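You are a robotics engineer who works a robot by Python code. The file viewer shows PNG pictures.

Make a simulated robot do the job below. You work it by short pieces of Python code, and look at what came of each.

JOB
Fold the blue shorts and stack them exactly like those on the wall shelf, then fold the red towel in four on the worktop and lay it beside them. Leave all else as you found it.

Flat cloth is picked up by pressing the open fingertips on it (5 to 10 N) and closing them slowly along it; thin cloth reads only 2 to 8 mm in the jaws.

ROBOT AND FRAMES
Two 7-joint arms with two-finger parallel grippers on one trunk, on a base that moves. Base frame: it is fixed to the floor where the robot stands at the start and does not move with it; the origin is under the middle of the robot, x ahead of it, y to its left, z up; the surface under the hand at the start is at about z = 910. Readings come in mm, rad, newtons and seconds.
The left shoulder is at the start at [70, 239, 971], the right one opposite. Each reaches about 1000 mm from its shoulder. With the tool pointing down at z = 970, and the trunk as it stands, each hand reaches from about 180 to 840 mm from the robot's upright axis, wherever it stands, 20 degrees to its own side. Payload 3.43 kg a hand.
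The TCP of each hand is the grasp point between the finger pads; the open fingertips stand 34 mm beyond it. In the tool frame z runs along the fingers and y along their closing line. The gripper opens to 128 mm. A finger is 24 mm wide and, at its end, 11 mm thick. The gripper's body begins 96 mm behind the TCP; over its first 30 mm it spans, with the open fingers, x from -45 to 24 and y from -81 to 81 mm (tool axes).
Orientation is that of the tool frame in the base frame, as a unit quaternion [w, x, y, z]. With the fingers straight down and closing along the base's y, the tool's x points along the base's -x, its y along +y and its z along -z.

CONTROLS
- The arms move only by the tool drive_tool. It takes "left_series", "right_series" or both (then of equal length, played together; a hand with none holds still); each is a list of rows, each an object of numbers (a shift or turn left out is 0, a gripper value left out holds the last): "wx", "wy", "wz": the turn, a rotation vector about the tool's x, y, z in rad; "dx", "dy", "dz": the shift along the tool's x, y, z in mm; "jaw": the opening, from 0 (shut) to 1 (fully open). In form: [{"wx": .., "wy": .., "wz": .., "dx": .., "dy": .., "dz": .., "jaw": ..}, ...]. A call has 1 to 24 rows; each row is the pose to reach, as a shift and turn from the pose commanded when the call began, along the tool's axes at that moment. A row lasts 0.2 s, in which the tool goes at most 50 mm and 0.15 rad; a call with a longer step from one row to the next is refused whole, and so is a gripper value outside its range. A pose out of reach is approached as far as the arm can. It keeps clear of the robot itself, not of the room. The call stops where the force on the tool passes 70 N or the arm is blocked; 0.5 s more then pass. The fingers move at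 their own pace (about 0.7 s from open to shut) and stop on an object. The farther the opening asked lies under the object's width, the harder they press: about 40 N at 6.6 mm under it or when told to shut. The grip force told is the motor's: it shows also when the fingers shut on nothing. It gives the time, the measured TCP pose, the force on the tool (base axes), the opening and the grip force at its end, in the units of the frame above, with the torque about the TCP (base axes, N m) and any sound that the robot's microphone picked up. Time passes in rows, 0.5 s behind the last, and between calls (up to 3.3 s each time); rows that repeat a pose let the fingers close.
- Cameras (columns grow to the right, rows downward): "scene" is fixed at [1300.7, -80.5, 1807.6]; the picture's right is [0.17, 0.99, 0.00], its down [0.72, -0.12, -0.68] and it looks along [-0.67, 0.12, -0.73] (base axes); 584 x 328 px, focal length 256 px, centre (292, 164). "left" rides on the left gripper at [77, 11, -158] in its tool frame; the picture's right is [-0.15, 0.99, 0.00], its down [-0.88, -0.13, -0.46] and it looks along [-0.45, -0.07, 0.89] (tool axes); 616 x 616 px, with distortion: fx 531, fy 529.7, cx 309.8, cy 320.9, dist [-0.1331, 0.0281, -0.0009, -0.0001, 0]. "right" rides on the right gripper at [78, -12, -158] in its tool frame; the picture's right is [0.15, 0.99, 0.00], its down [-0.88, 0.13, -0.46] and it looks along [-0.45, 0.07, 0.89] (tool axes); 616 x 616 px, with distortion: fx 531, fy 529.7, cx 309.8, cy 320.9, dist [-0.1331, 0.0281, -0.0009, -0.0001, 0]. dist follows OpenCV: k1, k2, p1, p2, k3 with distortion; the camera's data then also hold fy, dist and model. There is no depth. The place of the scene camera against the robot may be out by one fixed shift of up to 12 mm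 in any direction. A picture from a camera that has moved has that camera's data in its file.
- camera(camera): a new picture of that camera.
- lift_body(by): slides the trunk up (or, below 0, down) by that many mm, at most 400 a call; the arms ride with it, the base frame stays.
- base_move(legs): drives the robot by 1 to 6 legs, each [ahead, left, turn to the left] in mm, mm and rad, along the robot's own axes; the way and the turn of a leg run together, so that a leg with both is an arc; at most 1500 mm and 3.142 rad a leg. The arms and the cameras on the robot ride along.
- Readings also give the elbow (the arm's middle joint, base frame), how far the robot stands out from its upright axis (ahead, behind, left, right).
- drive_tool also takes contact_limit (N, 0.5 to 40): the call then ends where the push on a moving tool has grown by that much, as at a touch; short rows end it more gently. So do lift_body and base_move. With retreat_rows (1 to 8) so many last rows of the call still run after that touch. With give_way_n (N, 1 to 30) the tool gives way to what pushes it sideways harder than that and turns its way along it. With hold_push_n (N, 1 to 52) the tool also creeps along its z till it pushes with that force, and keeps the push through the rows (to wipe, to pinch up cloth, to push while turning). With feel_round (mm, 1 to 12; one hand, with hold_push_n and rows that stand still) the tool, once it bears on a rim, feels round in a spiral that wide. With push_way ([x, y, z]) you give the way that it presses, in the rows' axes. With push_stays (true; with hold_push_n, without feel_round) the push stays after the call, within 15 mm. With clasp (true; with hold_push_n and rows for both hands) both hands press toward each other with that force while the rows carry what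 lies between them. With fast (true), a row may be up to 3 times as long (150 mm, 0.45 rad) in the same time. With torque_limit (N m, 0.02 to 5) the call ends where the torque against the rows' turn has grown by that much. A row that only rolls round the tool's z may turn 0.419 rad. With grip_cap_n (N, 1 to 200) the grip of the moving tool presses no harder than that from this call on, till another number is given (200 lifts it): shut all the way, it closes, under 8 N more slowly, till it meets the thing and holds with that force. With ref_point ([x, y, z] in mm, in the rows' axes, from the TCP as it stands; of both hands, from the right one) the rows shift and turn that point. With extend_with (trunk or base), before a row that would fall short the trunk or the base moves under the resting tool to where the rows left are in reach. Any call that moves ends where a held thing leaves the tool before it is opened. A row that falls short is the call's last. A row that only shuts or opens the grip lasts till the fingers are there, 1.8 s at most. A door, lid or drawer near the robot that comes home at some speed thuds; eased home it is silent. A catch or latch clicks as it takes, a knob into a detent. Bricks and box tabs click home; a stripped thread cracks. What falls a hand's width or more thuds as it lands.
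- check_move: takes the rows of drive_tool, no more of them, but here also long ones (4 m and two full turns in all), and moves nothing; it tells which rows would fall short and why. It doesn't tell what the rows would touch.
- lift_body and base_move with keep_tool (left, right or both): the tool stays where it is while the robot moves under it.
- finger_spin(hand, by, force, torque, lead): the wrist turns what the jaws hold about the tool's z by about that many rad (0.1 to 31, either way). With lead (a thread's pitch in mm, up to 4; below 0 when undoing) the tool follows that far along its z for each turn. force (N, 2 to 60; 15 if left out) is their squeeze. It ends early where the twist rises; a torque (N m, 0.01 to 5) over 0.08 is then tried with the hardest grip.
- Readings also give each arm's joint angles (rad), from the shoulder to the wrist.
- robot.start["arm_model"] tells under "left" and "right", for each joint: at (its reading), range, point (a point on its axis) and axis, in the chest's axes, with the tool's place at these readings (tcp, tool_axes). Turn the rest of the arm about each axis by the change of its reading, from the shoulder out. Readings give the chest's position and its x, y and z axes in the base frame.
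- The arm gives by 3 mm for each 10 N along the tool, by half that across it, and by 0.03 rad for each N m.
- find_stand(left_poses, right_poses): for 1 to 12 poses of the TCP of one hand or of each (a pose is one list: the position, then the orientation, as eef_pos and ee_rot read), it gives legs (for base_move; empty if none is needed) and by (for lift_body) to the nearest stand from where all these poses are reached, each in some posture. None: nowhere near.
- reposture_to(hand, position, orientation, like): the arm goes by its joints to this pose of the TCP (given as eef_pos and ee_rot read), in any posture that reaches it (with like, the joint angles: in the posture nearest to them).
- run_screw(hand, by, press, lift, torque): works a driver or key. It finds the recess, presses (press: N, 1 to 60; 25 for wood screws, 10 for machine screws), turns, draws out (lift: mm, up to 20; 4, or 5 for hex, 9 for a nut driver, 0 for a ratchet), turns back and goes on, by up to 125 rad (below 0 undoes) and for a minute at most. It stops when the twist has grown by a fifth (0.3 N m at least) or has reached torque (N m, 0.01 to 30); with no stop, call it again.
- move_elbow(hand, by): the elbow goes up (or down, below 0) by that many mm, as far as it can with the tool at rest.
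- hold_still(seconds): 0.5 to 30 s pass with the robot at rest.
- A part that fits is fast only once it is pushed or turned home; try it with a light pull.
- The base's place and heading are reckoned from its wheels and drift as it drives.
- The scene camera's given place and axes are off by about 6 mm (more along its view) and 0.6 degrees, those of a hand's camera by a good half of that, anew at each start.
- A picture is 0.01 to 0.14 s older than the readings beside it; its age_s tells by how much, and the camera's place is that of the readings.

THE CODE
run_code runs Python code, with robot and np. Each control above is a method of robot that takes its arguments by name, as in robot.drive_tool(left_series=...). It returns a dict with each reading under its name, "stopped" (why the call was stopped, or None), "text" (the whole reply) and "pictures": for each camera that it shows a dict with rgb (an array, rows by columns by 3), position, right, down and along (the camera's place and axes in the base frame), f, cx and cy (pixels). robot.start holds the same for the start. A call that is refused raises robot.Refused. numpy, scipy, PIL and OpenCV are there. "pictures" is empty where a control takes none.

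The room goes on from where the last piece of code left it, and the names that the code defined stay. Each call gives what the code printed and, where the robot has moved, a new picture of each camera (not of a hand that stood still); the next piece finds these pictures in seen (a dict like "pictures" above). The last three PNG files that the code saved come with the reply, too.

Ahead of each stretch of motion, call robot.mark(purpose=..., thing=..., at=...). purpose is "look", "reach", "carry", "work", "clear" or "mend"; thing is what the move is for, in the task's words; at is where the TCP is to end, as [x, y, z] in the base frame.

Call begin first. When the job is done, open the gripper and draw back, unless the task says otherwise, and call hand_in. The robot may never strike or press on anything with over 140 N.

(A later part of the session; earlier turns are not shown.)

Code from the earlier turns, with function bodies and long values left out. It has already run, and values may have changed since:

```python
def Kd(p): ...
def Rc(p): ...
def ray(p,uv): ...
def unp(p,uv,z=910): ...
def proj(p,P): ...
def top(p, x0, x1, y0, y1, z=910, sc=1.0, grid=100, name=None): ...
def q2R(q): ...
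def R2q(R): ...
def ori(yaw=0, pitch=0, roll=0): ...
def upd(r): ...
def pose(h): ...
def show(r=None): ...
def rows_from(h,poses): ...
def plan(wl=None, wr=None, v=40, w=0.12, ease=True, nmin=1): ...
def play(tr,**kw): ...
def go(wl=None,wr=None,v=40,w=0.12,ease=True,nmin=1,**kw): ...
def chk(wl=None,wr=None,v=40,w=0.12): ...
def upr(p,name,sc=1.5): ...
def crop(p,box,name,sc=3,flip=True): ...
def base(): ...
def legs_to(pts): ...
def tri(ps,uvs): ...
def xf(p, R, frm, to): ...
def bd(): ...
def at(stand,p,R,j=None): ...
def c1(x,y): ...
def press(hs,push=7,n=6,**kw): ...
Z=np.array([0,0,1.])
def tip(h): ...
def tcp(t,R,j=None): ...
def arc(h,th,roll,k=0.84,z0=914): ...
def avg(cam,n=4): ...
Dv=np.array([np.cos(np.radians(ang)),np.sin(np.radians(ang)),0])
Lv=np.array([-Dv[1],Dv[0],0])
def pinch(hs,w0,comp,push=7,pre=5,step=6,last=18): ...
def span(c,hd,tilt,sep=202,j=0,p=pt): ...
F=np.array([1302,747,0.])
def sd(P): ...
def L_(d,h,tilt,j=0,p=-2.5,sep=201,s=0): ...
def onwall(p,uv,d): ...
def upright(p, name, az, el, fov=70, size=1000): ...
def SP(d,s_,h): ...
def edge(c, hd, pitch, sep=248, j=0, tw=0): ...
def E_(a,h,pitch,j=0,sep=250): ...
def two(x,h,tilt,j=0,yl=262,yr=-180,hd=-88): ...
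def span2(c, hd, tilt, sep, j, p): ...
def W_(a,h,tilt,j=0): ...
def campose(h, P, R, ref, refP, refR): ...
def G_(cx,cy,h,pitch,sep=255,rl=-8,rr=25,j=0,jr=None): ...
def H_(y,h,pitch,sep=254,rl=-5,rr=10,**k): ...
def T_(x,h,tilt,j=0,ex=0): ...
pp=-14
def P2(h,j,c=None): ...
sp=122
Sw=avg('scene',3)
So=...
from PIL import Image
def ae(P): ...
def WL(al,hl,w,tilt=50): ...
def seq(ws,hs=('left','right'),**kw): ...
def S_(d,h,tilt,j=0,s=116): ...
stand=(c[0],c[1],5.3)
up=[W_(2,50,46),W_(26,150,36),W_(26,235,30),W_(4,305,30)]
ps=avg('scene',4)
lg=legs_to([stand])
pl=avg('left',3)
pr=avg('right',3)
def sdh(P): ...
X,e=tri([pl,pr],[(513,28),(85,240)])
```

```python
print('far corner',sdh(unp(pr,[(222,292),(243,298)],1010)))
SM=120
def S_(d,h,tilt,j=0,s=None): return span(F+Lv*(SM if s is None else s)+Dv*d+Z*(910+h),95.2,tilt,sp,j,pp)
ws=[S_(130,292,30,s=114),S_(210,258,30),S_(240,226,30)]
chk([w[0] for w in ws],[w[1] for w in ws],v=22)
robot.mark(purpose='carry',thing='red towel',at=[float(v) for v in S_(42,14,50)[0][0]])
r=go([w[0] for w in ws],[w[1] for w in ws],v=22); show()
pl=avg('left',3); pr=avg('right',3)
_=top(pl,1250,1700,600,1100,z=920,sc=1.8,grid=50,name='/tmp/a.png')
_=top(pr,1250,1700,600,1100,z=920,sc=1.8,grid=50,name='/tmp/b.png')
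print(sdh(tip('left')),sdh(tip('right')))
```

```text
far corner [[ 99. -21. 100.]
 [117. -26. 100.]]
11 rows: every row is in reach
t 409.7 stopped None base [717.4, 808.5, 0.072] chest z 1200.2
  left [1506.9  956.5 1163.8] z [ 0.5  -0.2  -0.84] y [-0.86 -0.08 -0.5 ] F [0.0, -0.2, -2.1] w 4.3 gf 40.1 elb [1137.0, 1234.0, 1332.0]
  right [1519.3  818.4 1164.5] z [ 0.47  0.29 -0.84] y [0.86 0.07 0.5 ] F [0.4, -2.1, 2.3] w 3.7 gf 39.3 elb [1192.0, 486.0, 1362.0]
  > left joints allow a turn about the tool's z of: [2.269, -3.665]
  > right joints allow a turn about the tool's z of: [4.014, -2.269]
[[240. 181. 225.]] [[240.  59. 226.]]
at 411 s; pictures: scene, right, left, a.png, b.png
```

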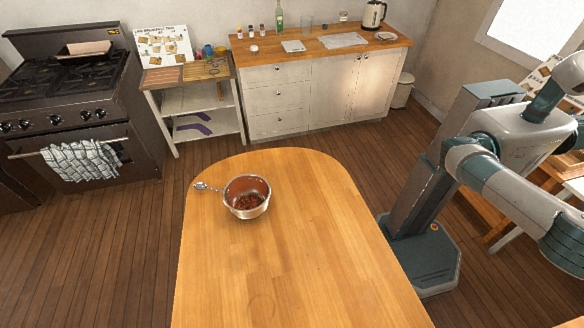

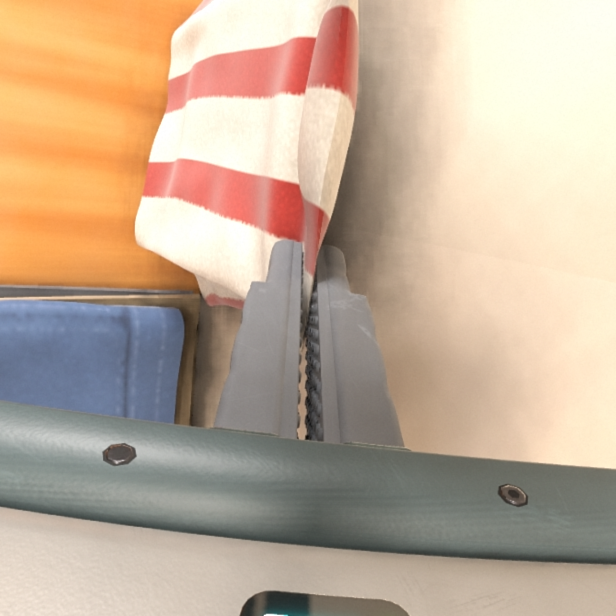

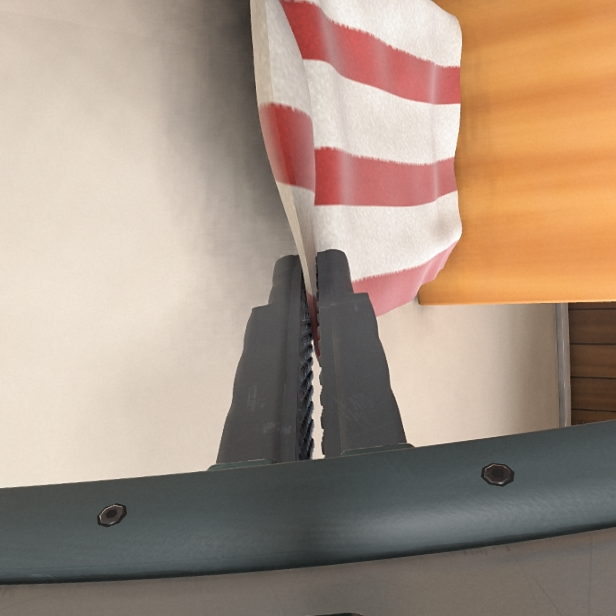

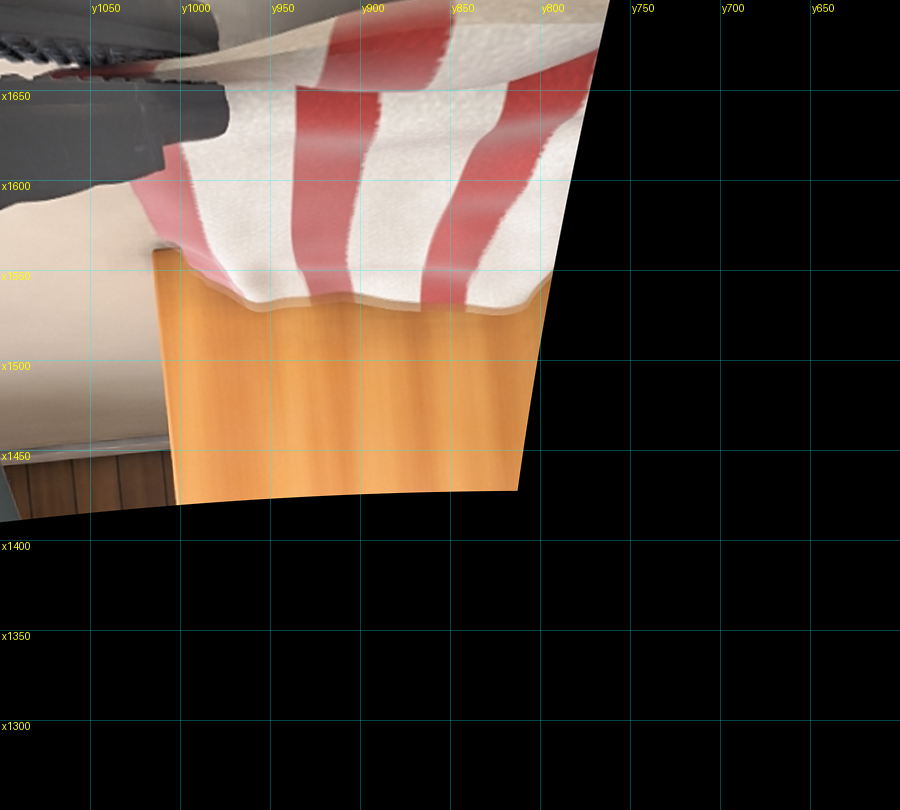

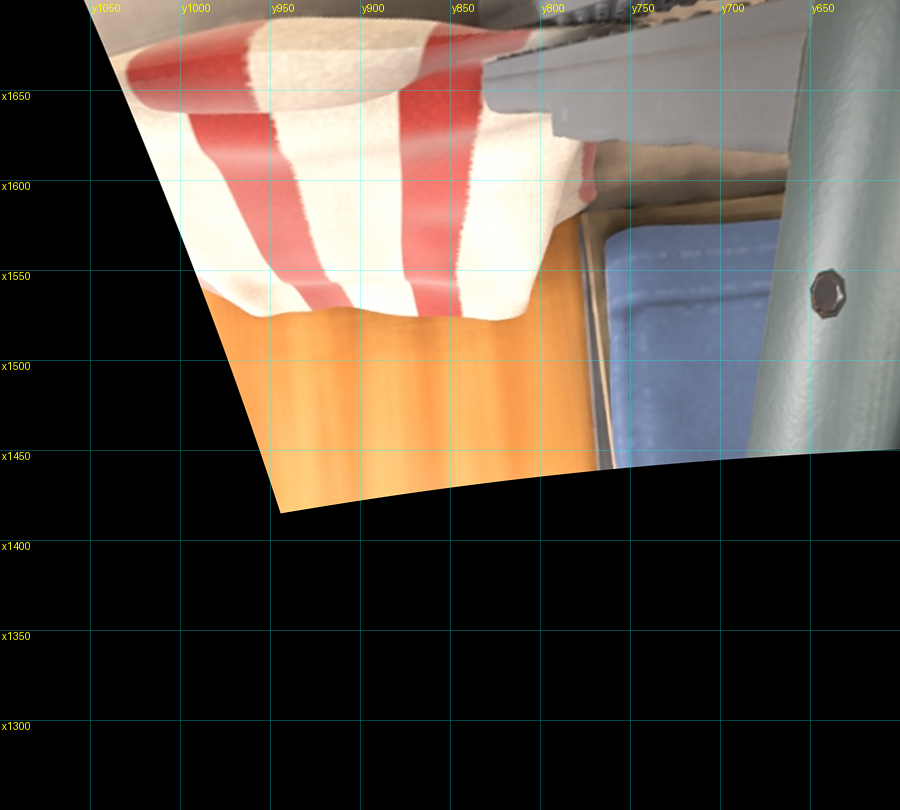

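```python
ws=[S_(249,214,31),S_(234,204,31),S_(208,191,32),S_(180,166,34)]
chk([w[0] for w in ws],[w[1] for w in ws],v=14)
r=go([w[0] for w in ws],[w[1] for w in ws],v=14); show()
pl=avg('left',3); pr=avg('right',3)
upright(pl,'/tmp/a.png',5,-58,fov=75); upright(pr,'/tmp/b.png',5,-58,fov=75)
print(sdh(tip('left')),sdh(tip('right')))
```

```text
9 rows: every row is in reach
t 413.2 stopped None base [717.4, 808.5, 0.072] chest z 1200.7
  left [1445.7  950.4 1103.9] z [ 0.56 -0.2  -0.81] y [-0.83 -0.08 -0.55] F [-0.2, 0.1, -1.9] w 4.3 gf 39.7 elb [1119.0, 1275.0, 1316.0]
  right [1458.4  812.4 1103.1] z [ 0.51  0.29 -0.81] y [0.83 0.08 0.55] F [0.4, -2.0, 2.5] w 3.7 gf 40.4 elb [1182.0, 447.0, 1361.0]
  > left joints allow a turn about the tool's z of: [2.618, -3.491]
  > right joints allow a turn about the tool's z of: [3.316, -2.618]
[[180. 181. 166.]] [[180.  58. 166.]]
at 414 s; pictures: scene, right, left, a.png, b.png
```

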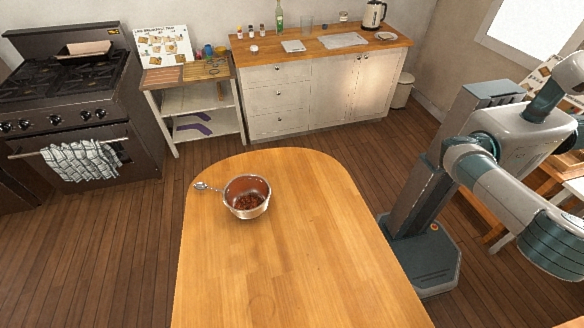

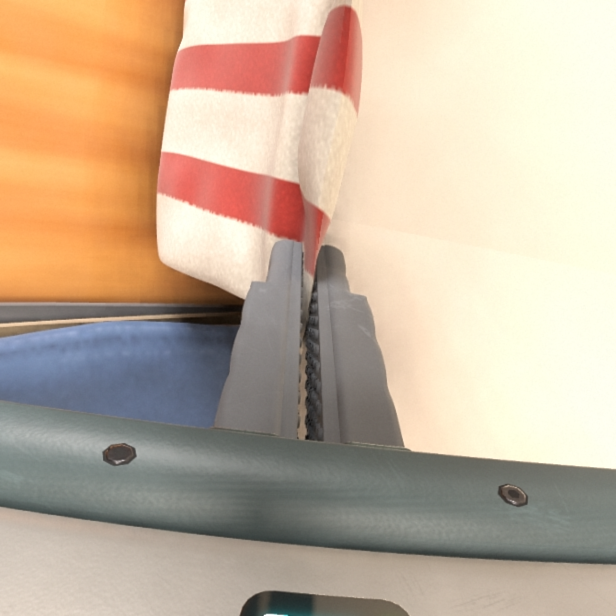

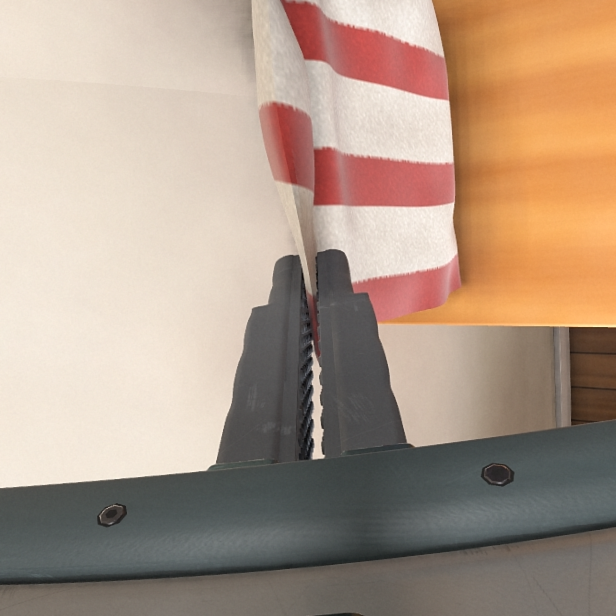

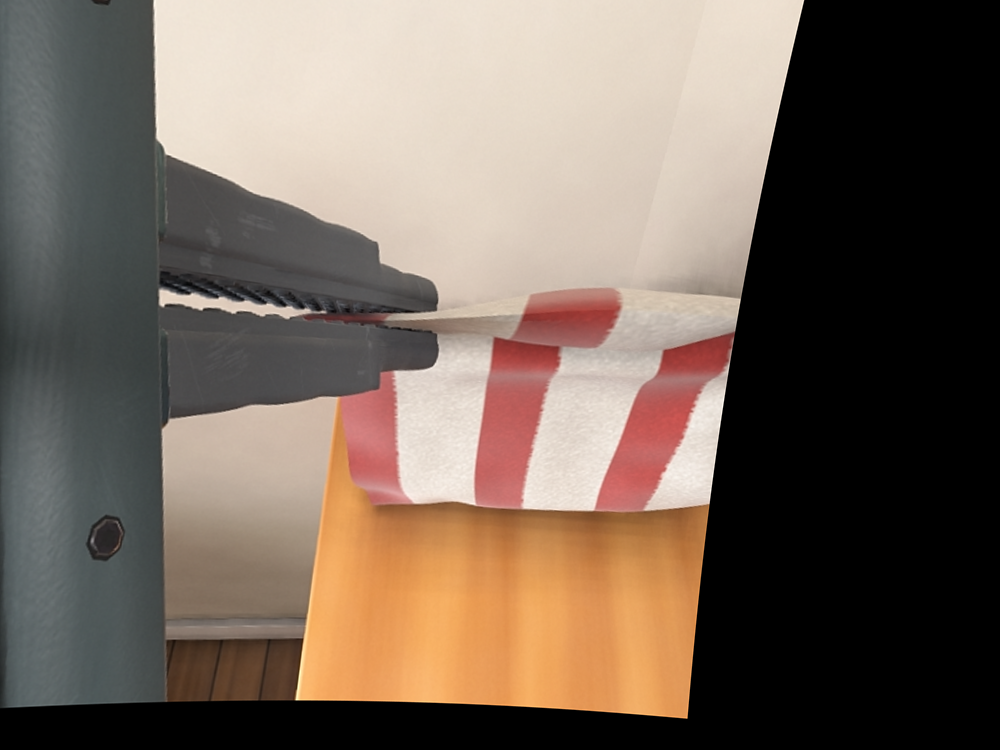

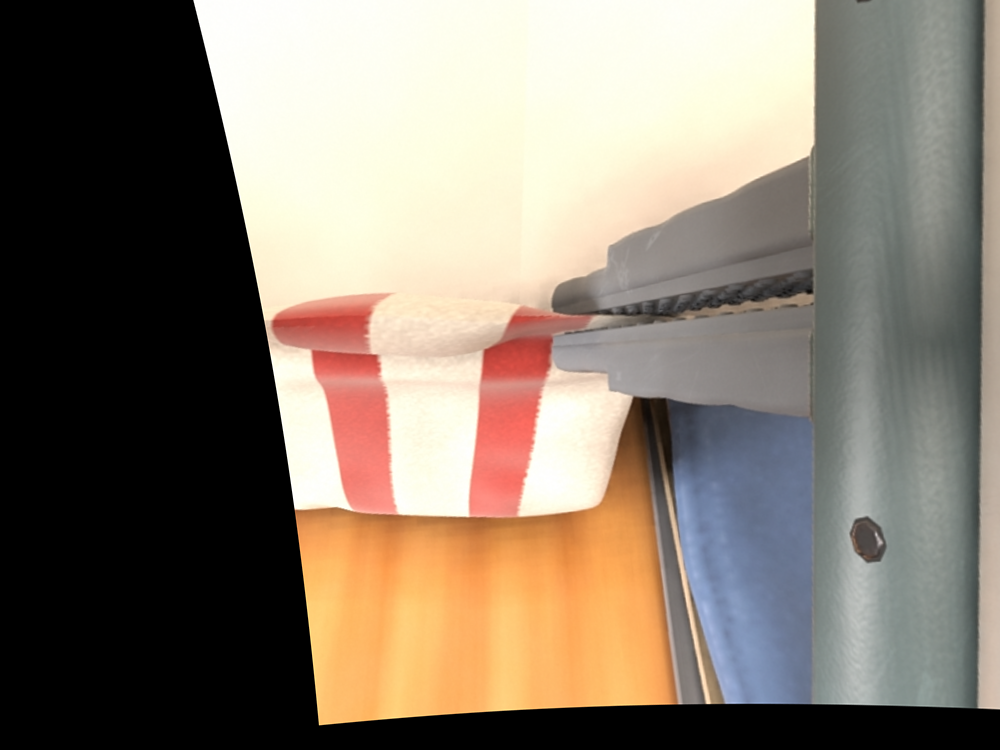

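```python
ws=[S_(130,112,41),S_(80,58,47),S_(48,25,50),S_(37,15,50)]
chk([w[0] for w in ws],[w[1] for w in ws],v=20)
r=go([w[0] for w in ws],[w[1] for w in ws],v=20); show()
pl=avg('left',3); pr=avg('right',3)
_=top(pl,1220,1620,680,1060,z=916,sc=2.2,grid=50,name='/tmp/a.png')
_=top(pr,1220,1620,680,1060,z=916,sc=2.2,grid=50,name='/tmp/b.png')
print(sdh(tip('left')),sdh(tip('right')))
```

```text
12 rows: every row is in reach
t 416.9 stopped None base [717.4, 808.5, 0.072] chest z 1200.5
  left [1296.5  937.3  944.8] z [ 0.76 -0.17 -0.62] y [-0.64 -0.06 -0.77] F [0.0, -0.6, -1.7] w 4.3 gf 40.4 elb [1118.0, 1303.0, 1185.0]
  right [1309.   798.6  946.2] z [ 0.72  0.31 -0.62] y [0.63 0.06 0.77] F [1.6, -1.3, 2.8] w 3.7 gf 39.8 elb [1205.0, 423.0, 1230.0]
  > left joints allow a turn about the tool's z of: [3.84, -3.491]
  > right joints allow a turn about the tool's z of: [3.491, -4.014]
[[ 38. 182.  14.]] [[37. 59. 15.]]
at 417 s; pictures: scene, right, left, a.png, b.png
```

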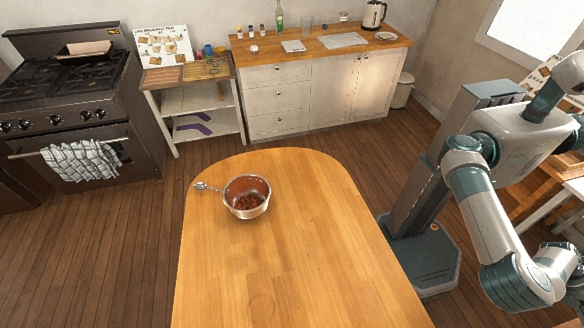

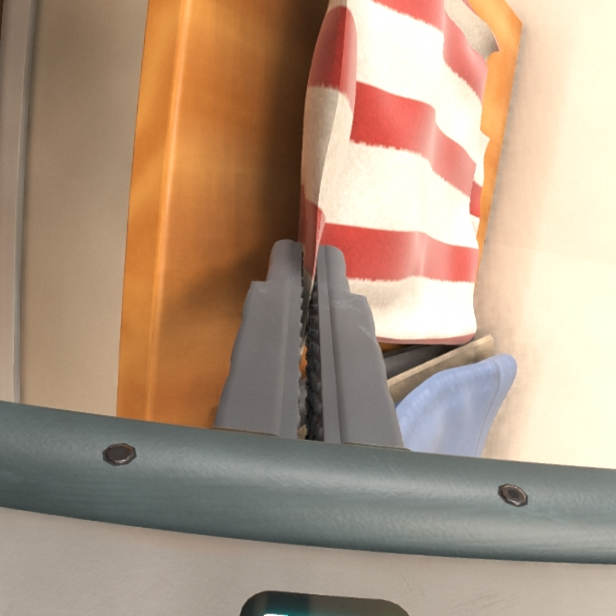

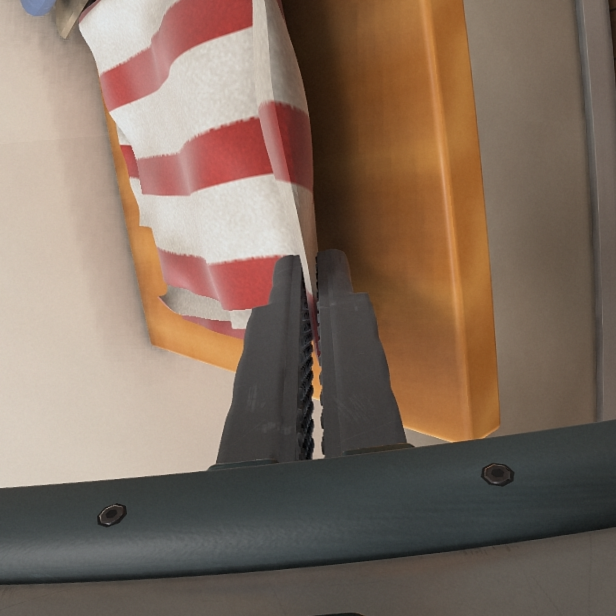

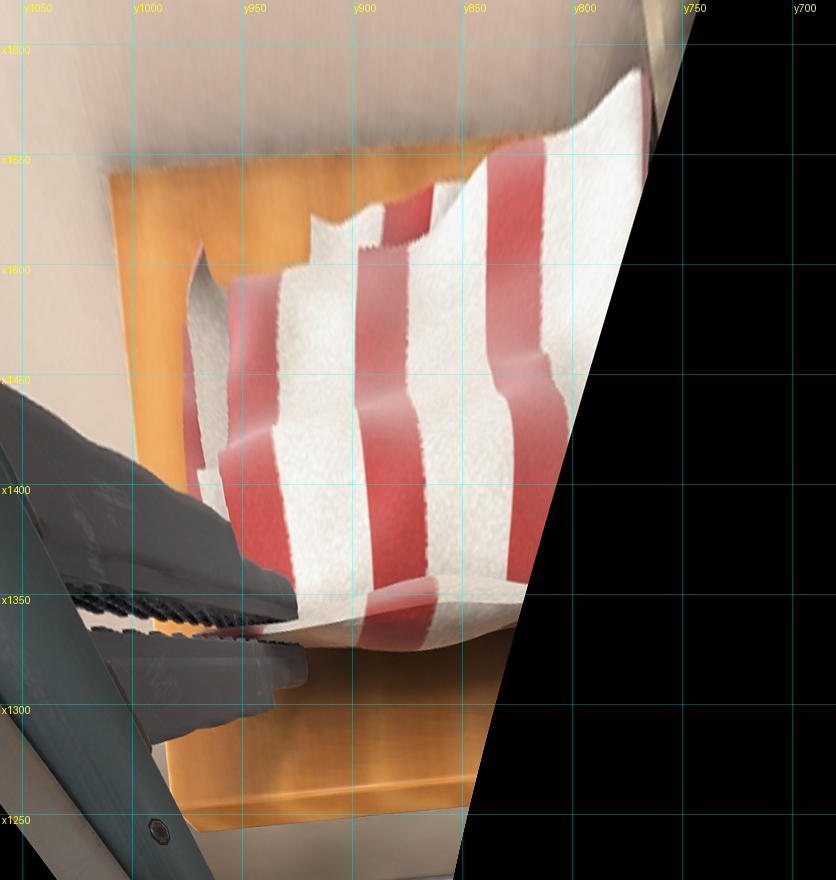

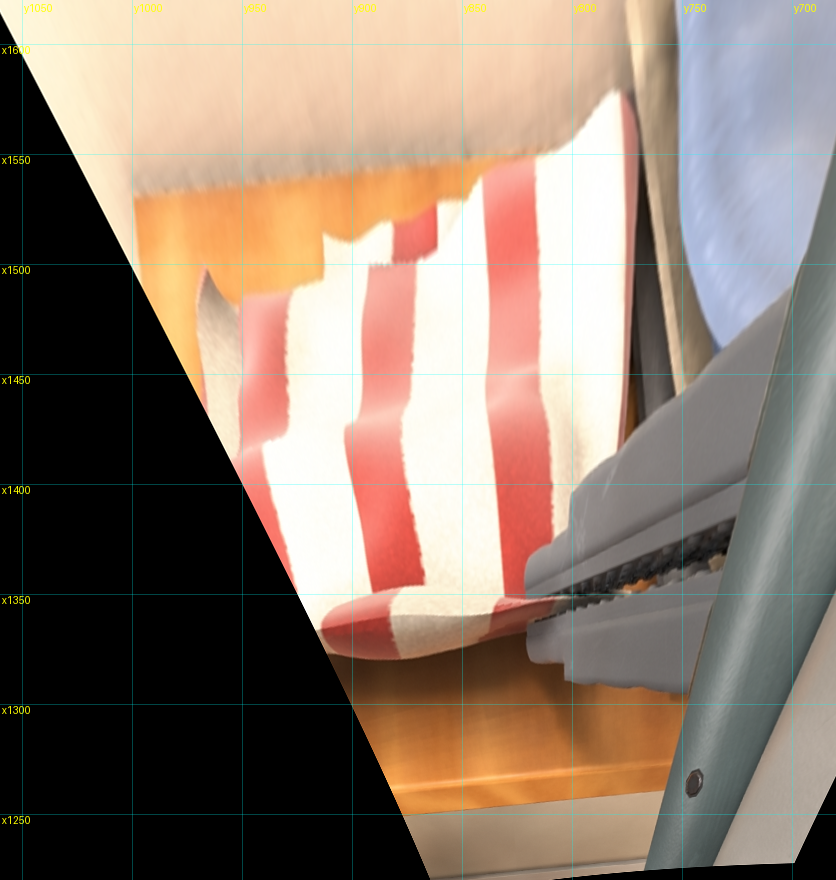

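```python
pl=avg('left',6); pr=avg('right',6)
upright(pl,'/tmp/a.png',10,-27,fov=50,size=1200); upright(pr,'/tmp/b.png',8,-27,fov=50,size=1200)
A=Image.fromarray(pl['rgb']).crop((60,0,300,360)).resize((720,1080),Image.LANCZOS)
B=Image.fromarray(pr['rgb']).crop((320,0,560,360)).resize((720,1080),Image.LANCZOS)
C=Image.new('RGB',(1440,1080)); C.paste(A,(0,0)); C.paste(B,(720,0)); C.save('/tmp/c.png')
```

```text
at 417 s; pictures: a.png, b.png, c.png
```

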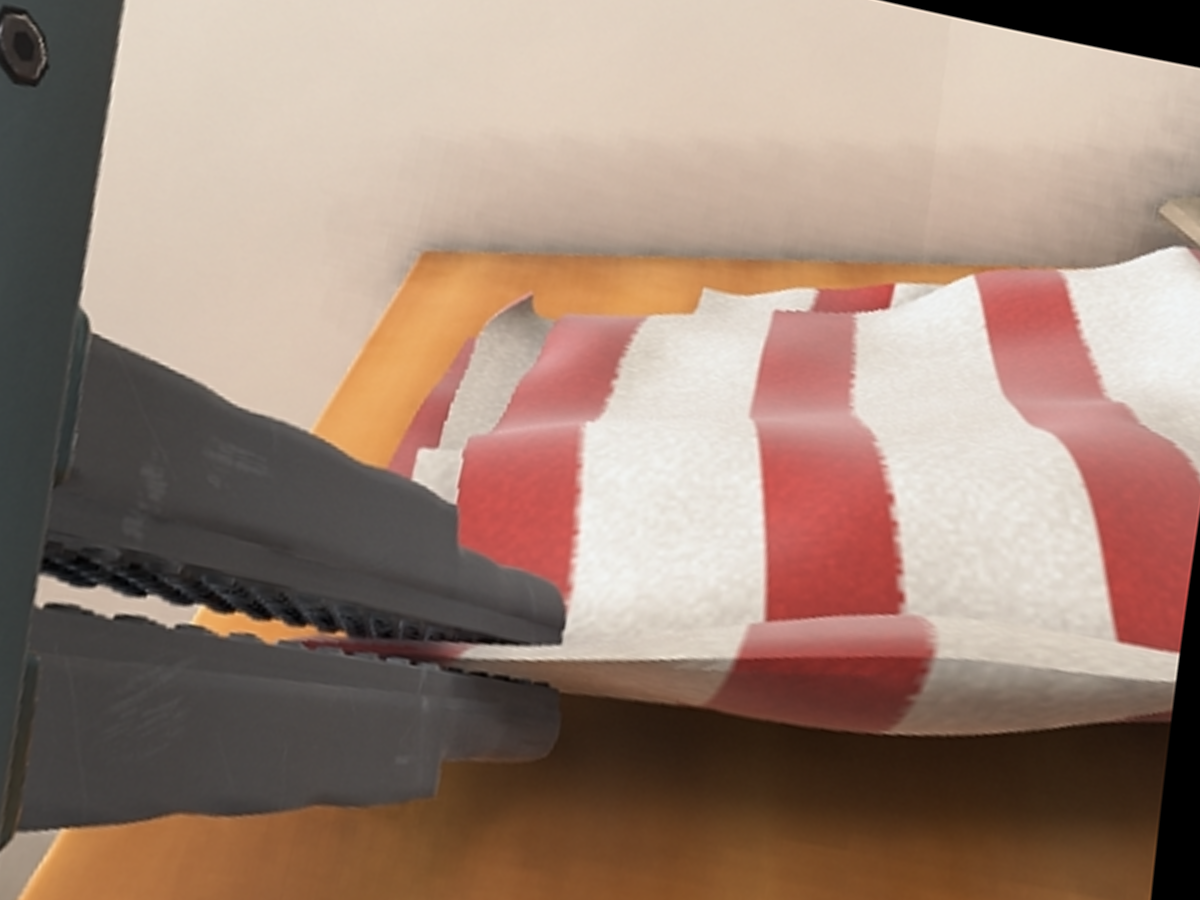

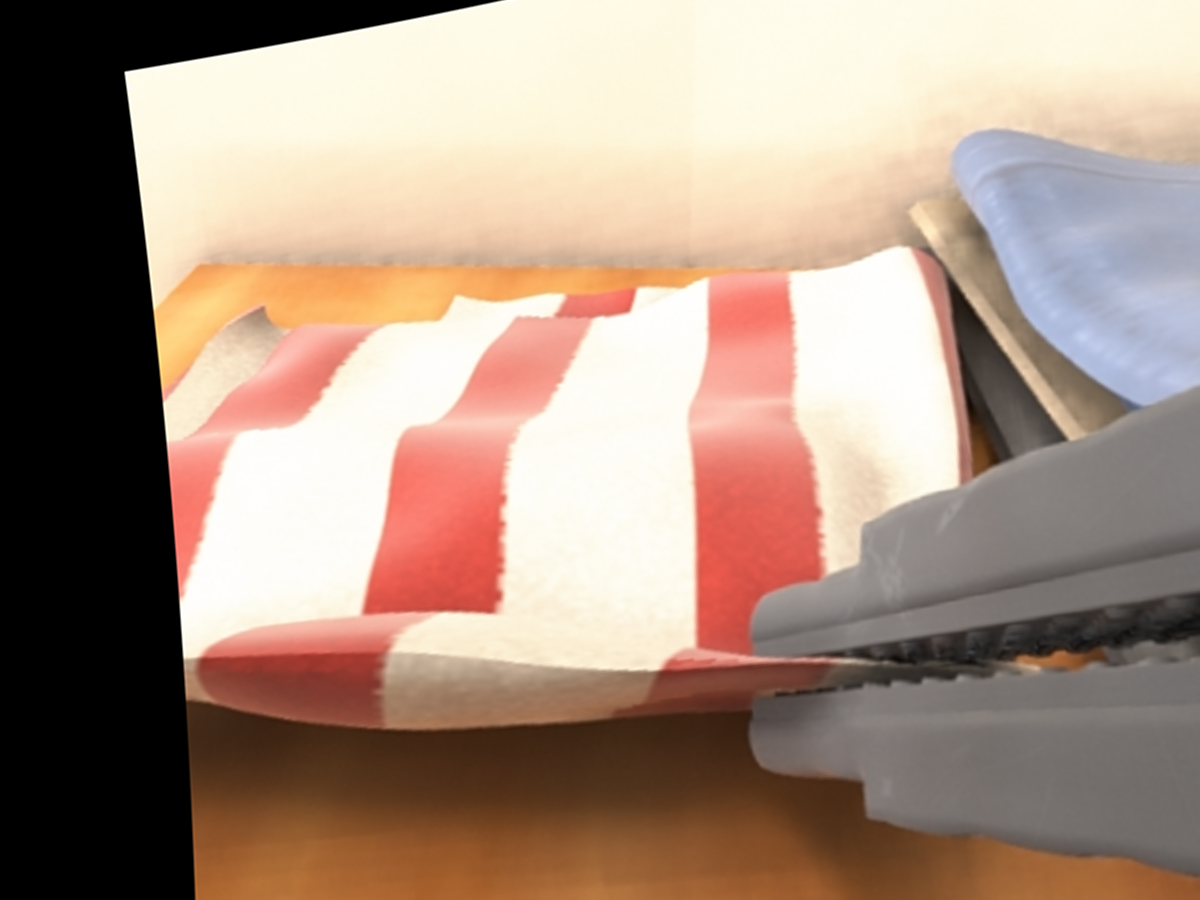

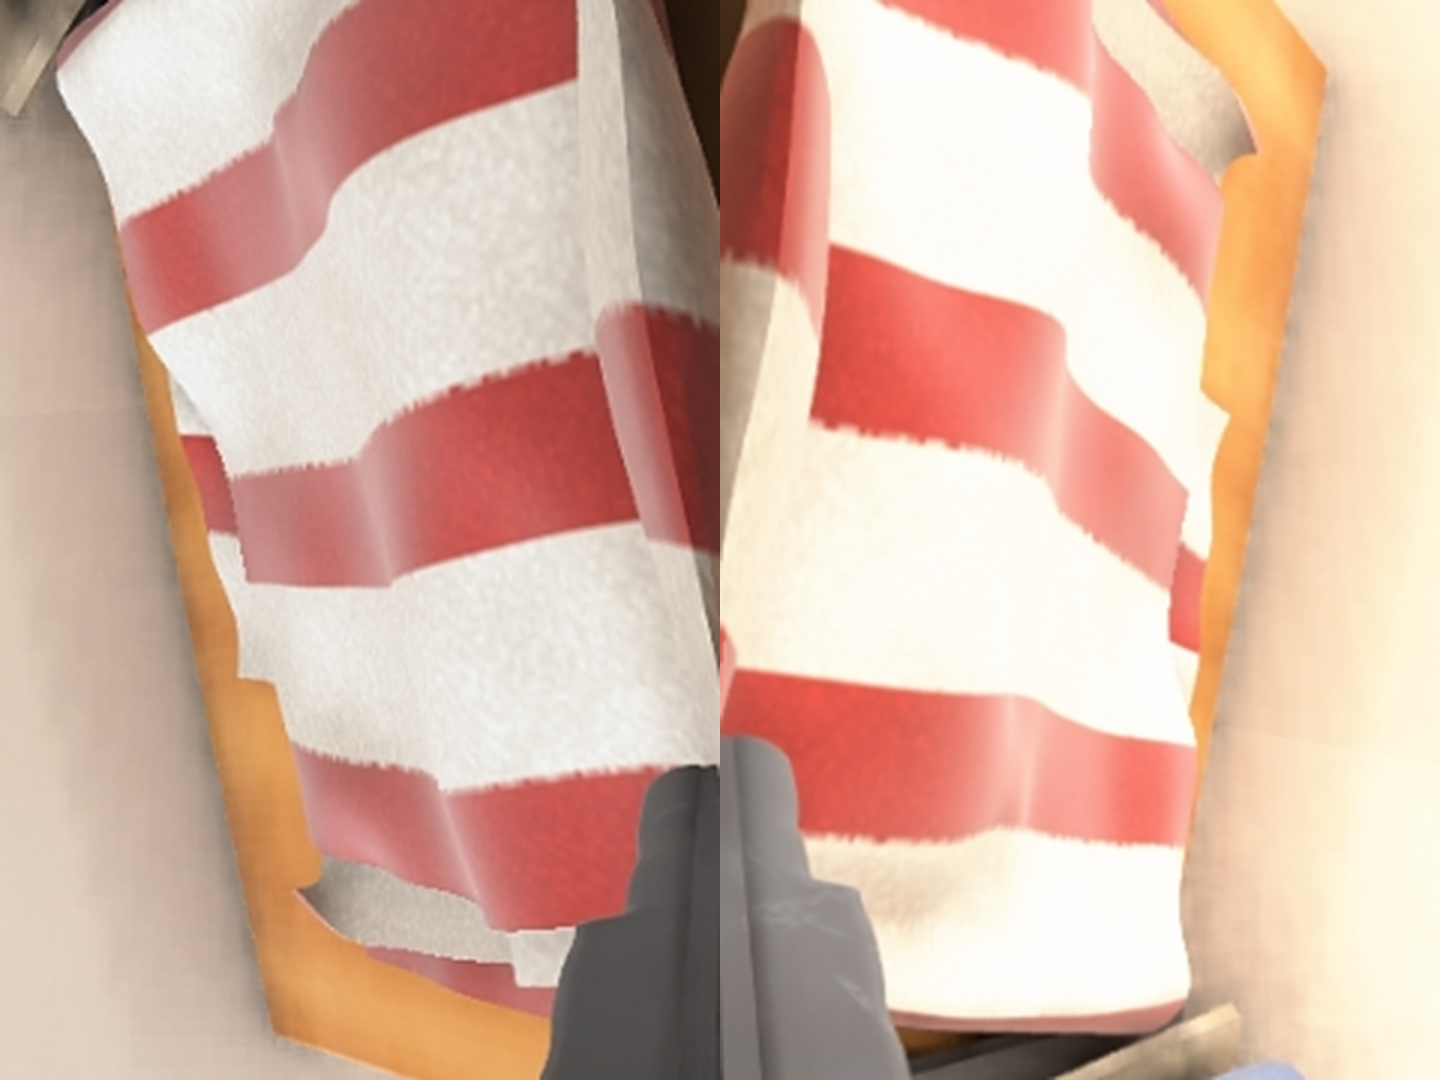

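```python
def T2(a,b,n):
    X,e=tri([pl,pr],[(60+a[0]/3,a[1]/3),(320+(b[0]-720)/3,b[1]/3)]); print(n,sdh(X),e); return X
T2((297,890),(1257,153),'grey corner')
T2((240,677),(1229,416),'white corner')
T2((247,582),(1187,490),'mid stripe end L')
T2((232,477),(1171,592),'mid stripe end R')
T2((148,334),(1194,746),'right stripe end L')
T2((121,222),(1184,846),'right stripe end R')
T2((57,70),(1188,990),'right corner')
T2((292,742),(1206,305),'left stripe end R')
T2((322,850),(1222,190),'top corner')
T2((390,585),(1063,330),'ridge mid')
T2((440,792),(1090,100),'ridge left')
T2((180,436),(1198,655),'under stripe R')
T2((210,531),(1208,560),'under stripe L')
T2((277,1033),(1327,70),'shelf corner')
T2((12,117),(1236,1008),'model corner')
print(sdh(unp(pl,[(60+515/3,985/3),(60+512/3,932/3),(60+370/3,950/3)],922)))
from PIL import ImageOps
def cr(p,box,sc): 
    a=Image.fromarray(p['rgb']).crop(box); return a.resize((int(a.width*sc),int(a.height*sc)),Image.LANCZOS)
cr(pl,(100,190,270,350),7).rotate(-90,expand=True).save('/tmp/a.png')
for n,p in (('b',Sw),('c',So)):
    top(p,680,1250,-200,440,z=915,sc=1.6,grid=100,name=f'/tmp/{n}.png')
```

```text
grey corner [[217. 200.   8.]] [1.5 1.5]
white corner [[259. 151.  -4.]] [1.3 1.3]
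mid stripe end L [[236. 129.  -2.]] [1.5 1.5]
mid stripe end R [[233. 106.  -2.]] [0.7 0.7]
right stripe end L [[238.  72.  10.]] [1.1 1.1]
right stripe end R [[229.  49.  15.]] [0.7 0.7]
right corner [[227.  17.  23.]] [0.8 0.8]
left stripe end R [[215. 167.   2.]] [1.4 1.4]
top corner [[218. 192.  -0.]] [0.9 0.9]
ridge mid [[121. 140.  16.]] [1.7 1.7]
ridge left [[114. 175.  18.]] [1.5 1.5]
under stripe R [[251.  93.   2.]] [1.3 1.3]
under stripe L [[252. 115.  -1.]] [0.8 0.8]
shelf corner [[306. 251. -11.]] [1.5 1.5]
model corner [[303.   1.  13.]] [0.6 0.6]
[[114. 210.  12.]
 [111. 201.  12.]
 [174. 209.  12.]]
at 417 s; pictures: a.png, b.png, c.png
```

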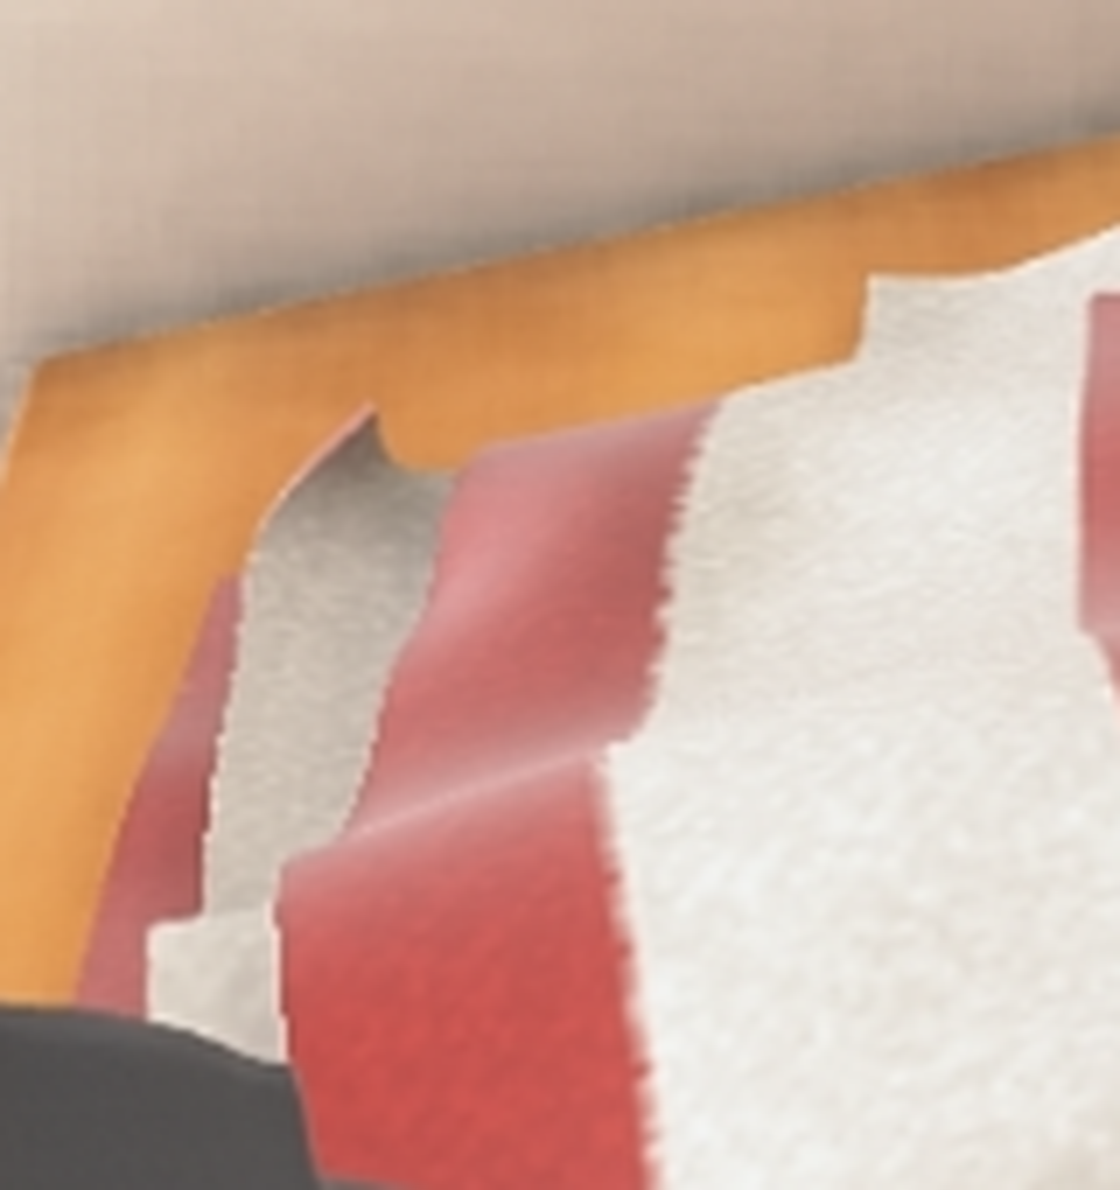

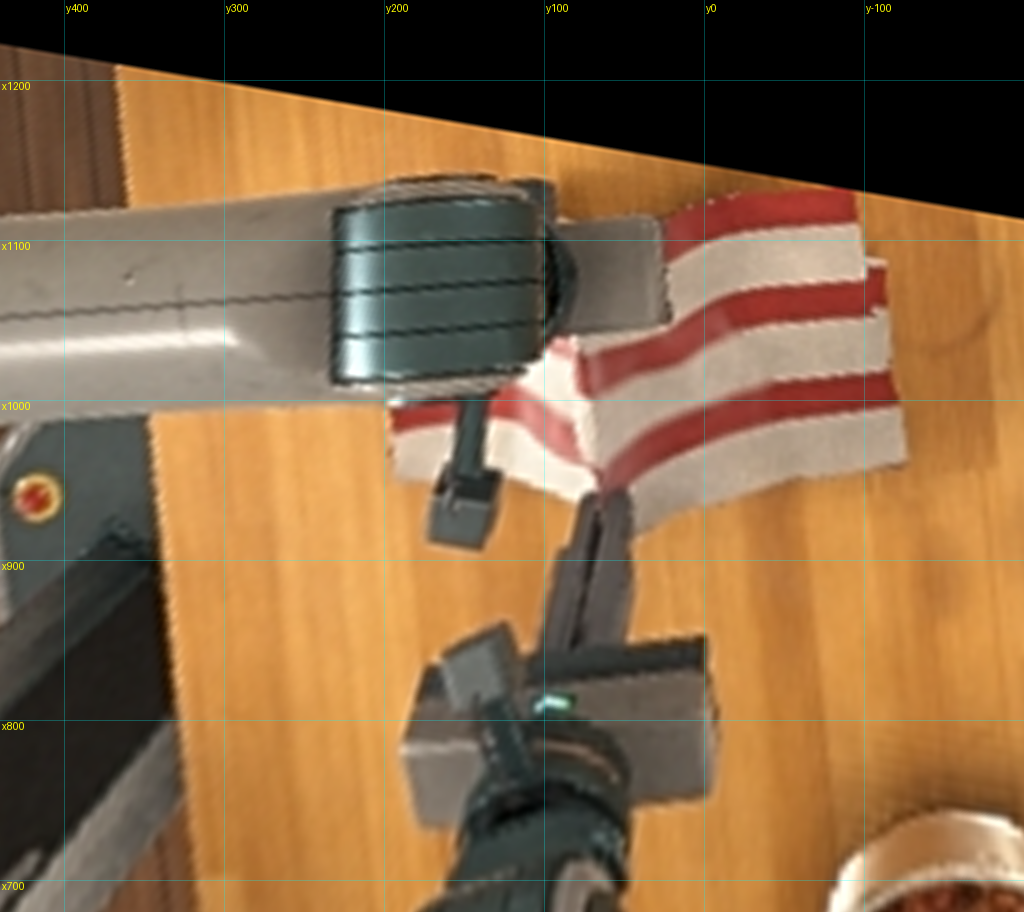

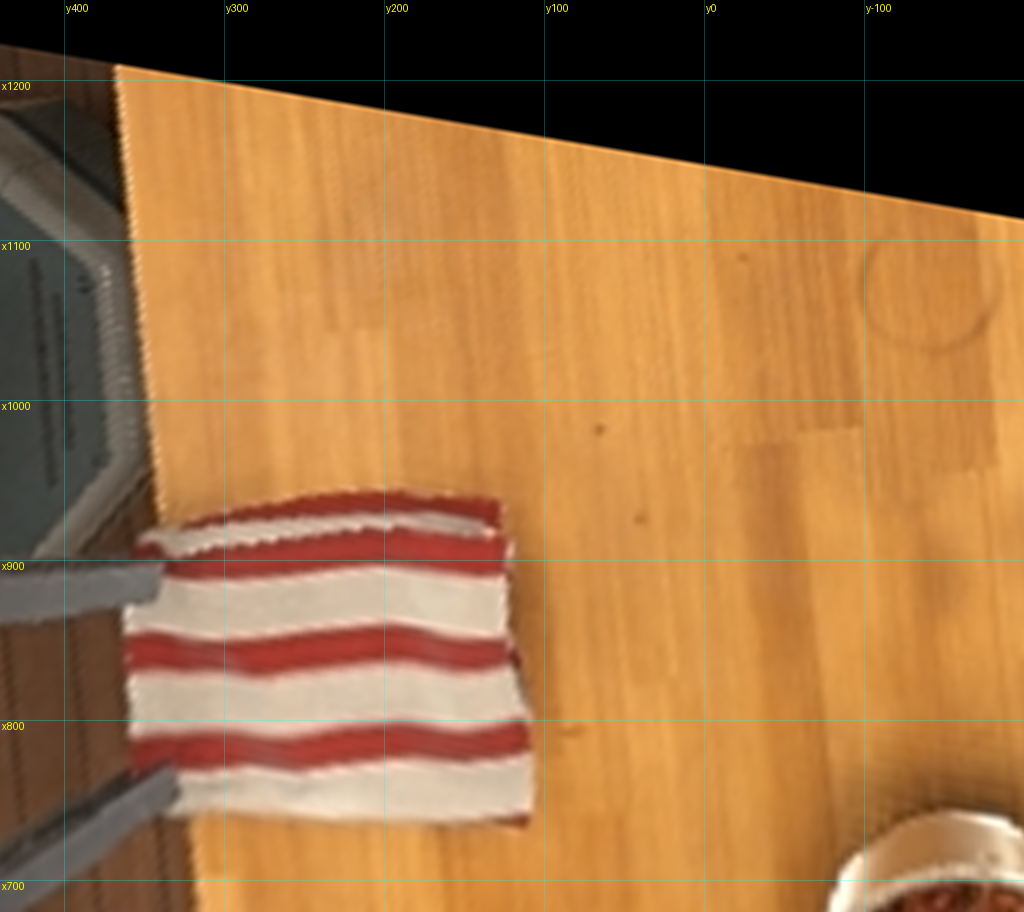

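```python
pl0,pr0=pl,pr
ws=[S_(19,15,50)]
chk([w[0] for w in ws],[w[1] for w in ws],v=6)
robot.mark(purpose='work',thing='red towel',at=[float(v) for v in ws[-1][0][0]])
r=go([w[0] for w in ws],[w[1] for w in ws],v=6); show()
pl=avg('left',5); pr=avg('right',5)
upright(pl,'/tmp/a.png',10,-27,fov=50,size=1200); upright(pr,'/tmp/b.png',8,-27,fov=50,size=1200)
A=Image.fromarray(pl['rgb']).crop((60,0,300,360)).resize((720,1080),Image.LANCZOS)
B=Image.fromarray(pr['rgb']).crop((320,0,560,360)).resize((720,1080),Image.LANCZOS)
C=Image.new('RGB',(1440,1080)); C.paste(A,(0,0)); C.paste(B,(720,0)); C.save('/tmp/c.png')
```

```text
5 rows: every row is in reach
t 418.2 stopped None base [717.4, 808.5, 0.072] chest z 1200.9
  left [1278.7  934.5  946.6] z [ 0.76 -0.17 -0.62] y [-0.64 -0.06 -0.77] F [0.2, 0.8, -2.2] w 4.3 gf 40.5 elb [1121.0, 1300.0, 1185.0]
  right [1291.4  796.4  945.9] z [ 0.72  0.31 -0.62] y [0.64 0.06 0.76] F [1.5, -2.0, 2.6] w 3.7 gf 39.9 elb [1205.0, 423.0, 1227.0]
  > left joints allow a turn about the tool's z of: [3.84, -3.491]
  > right joints allow a turn about the tool's z of: [3.491, -4.014]
at 419 s; pictures: scene, right, left, a.png, b.png, c.png
```

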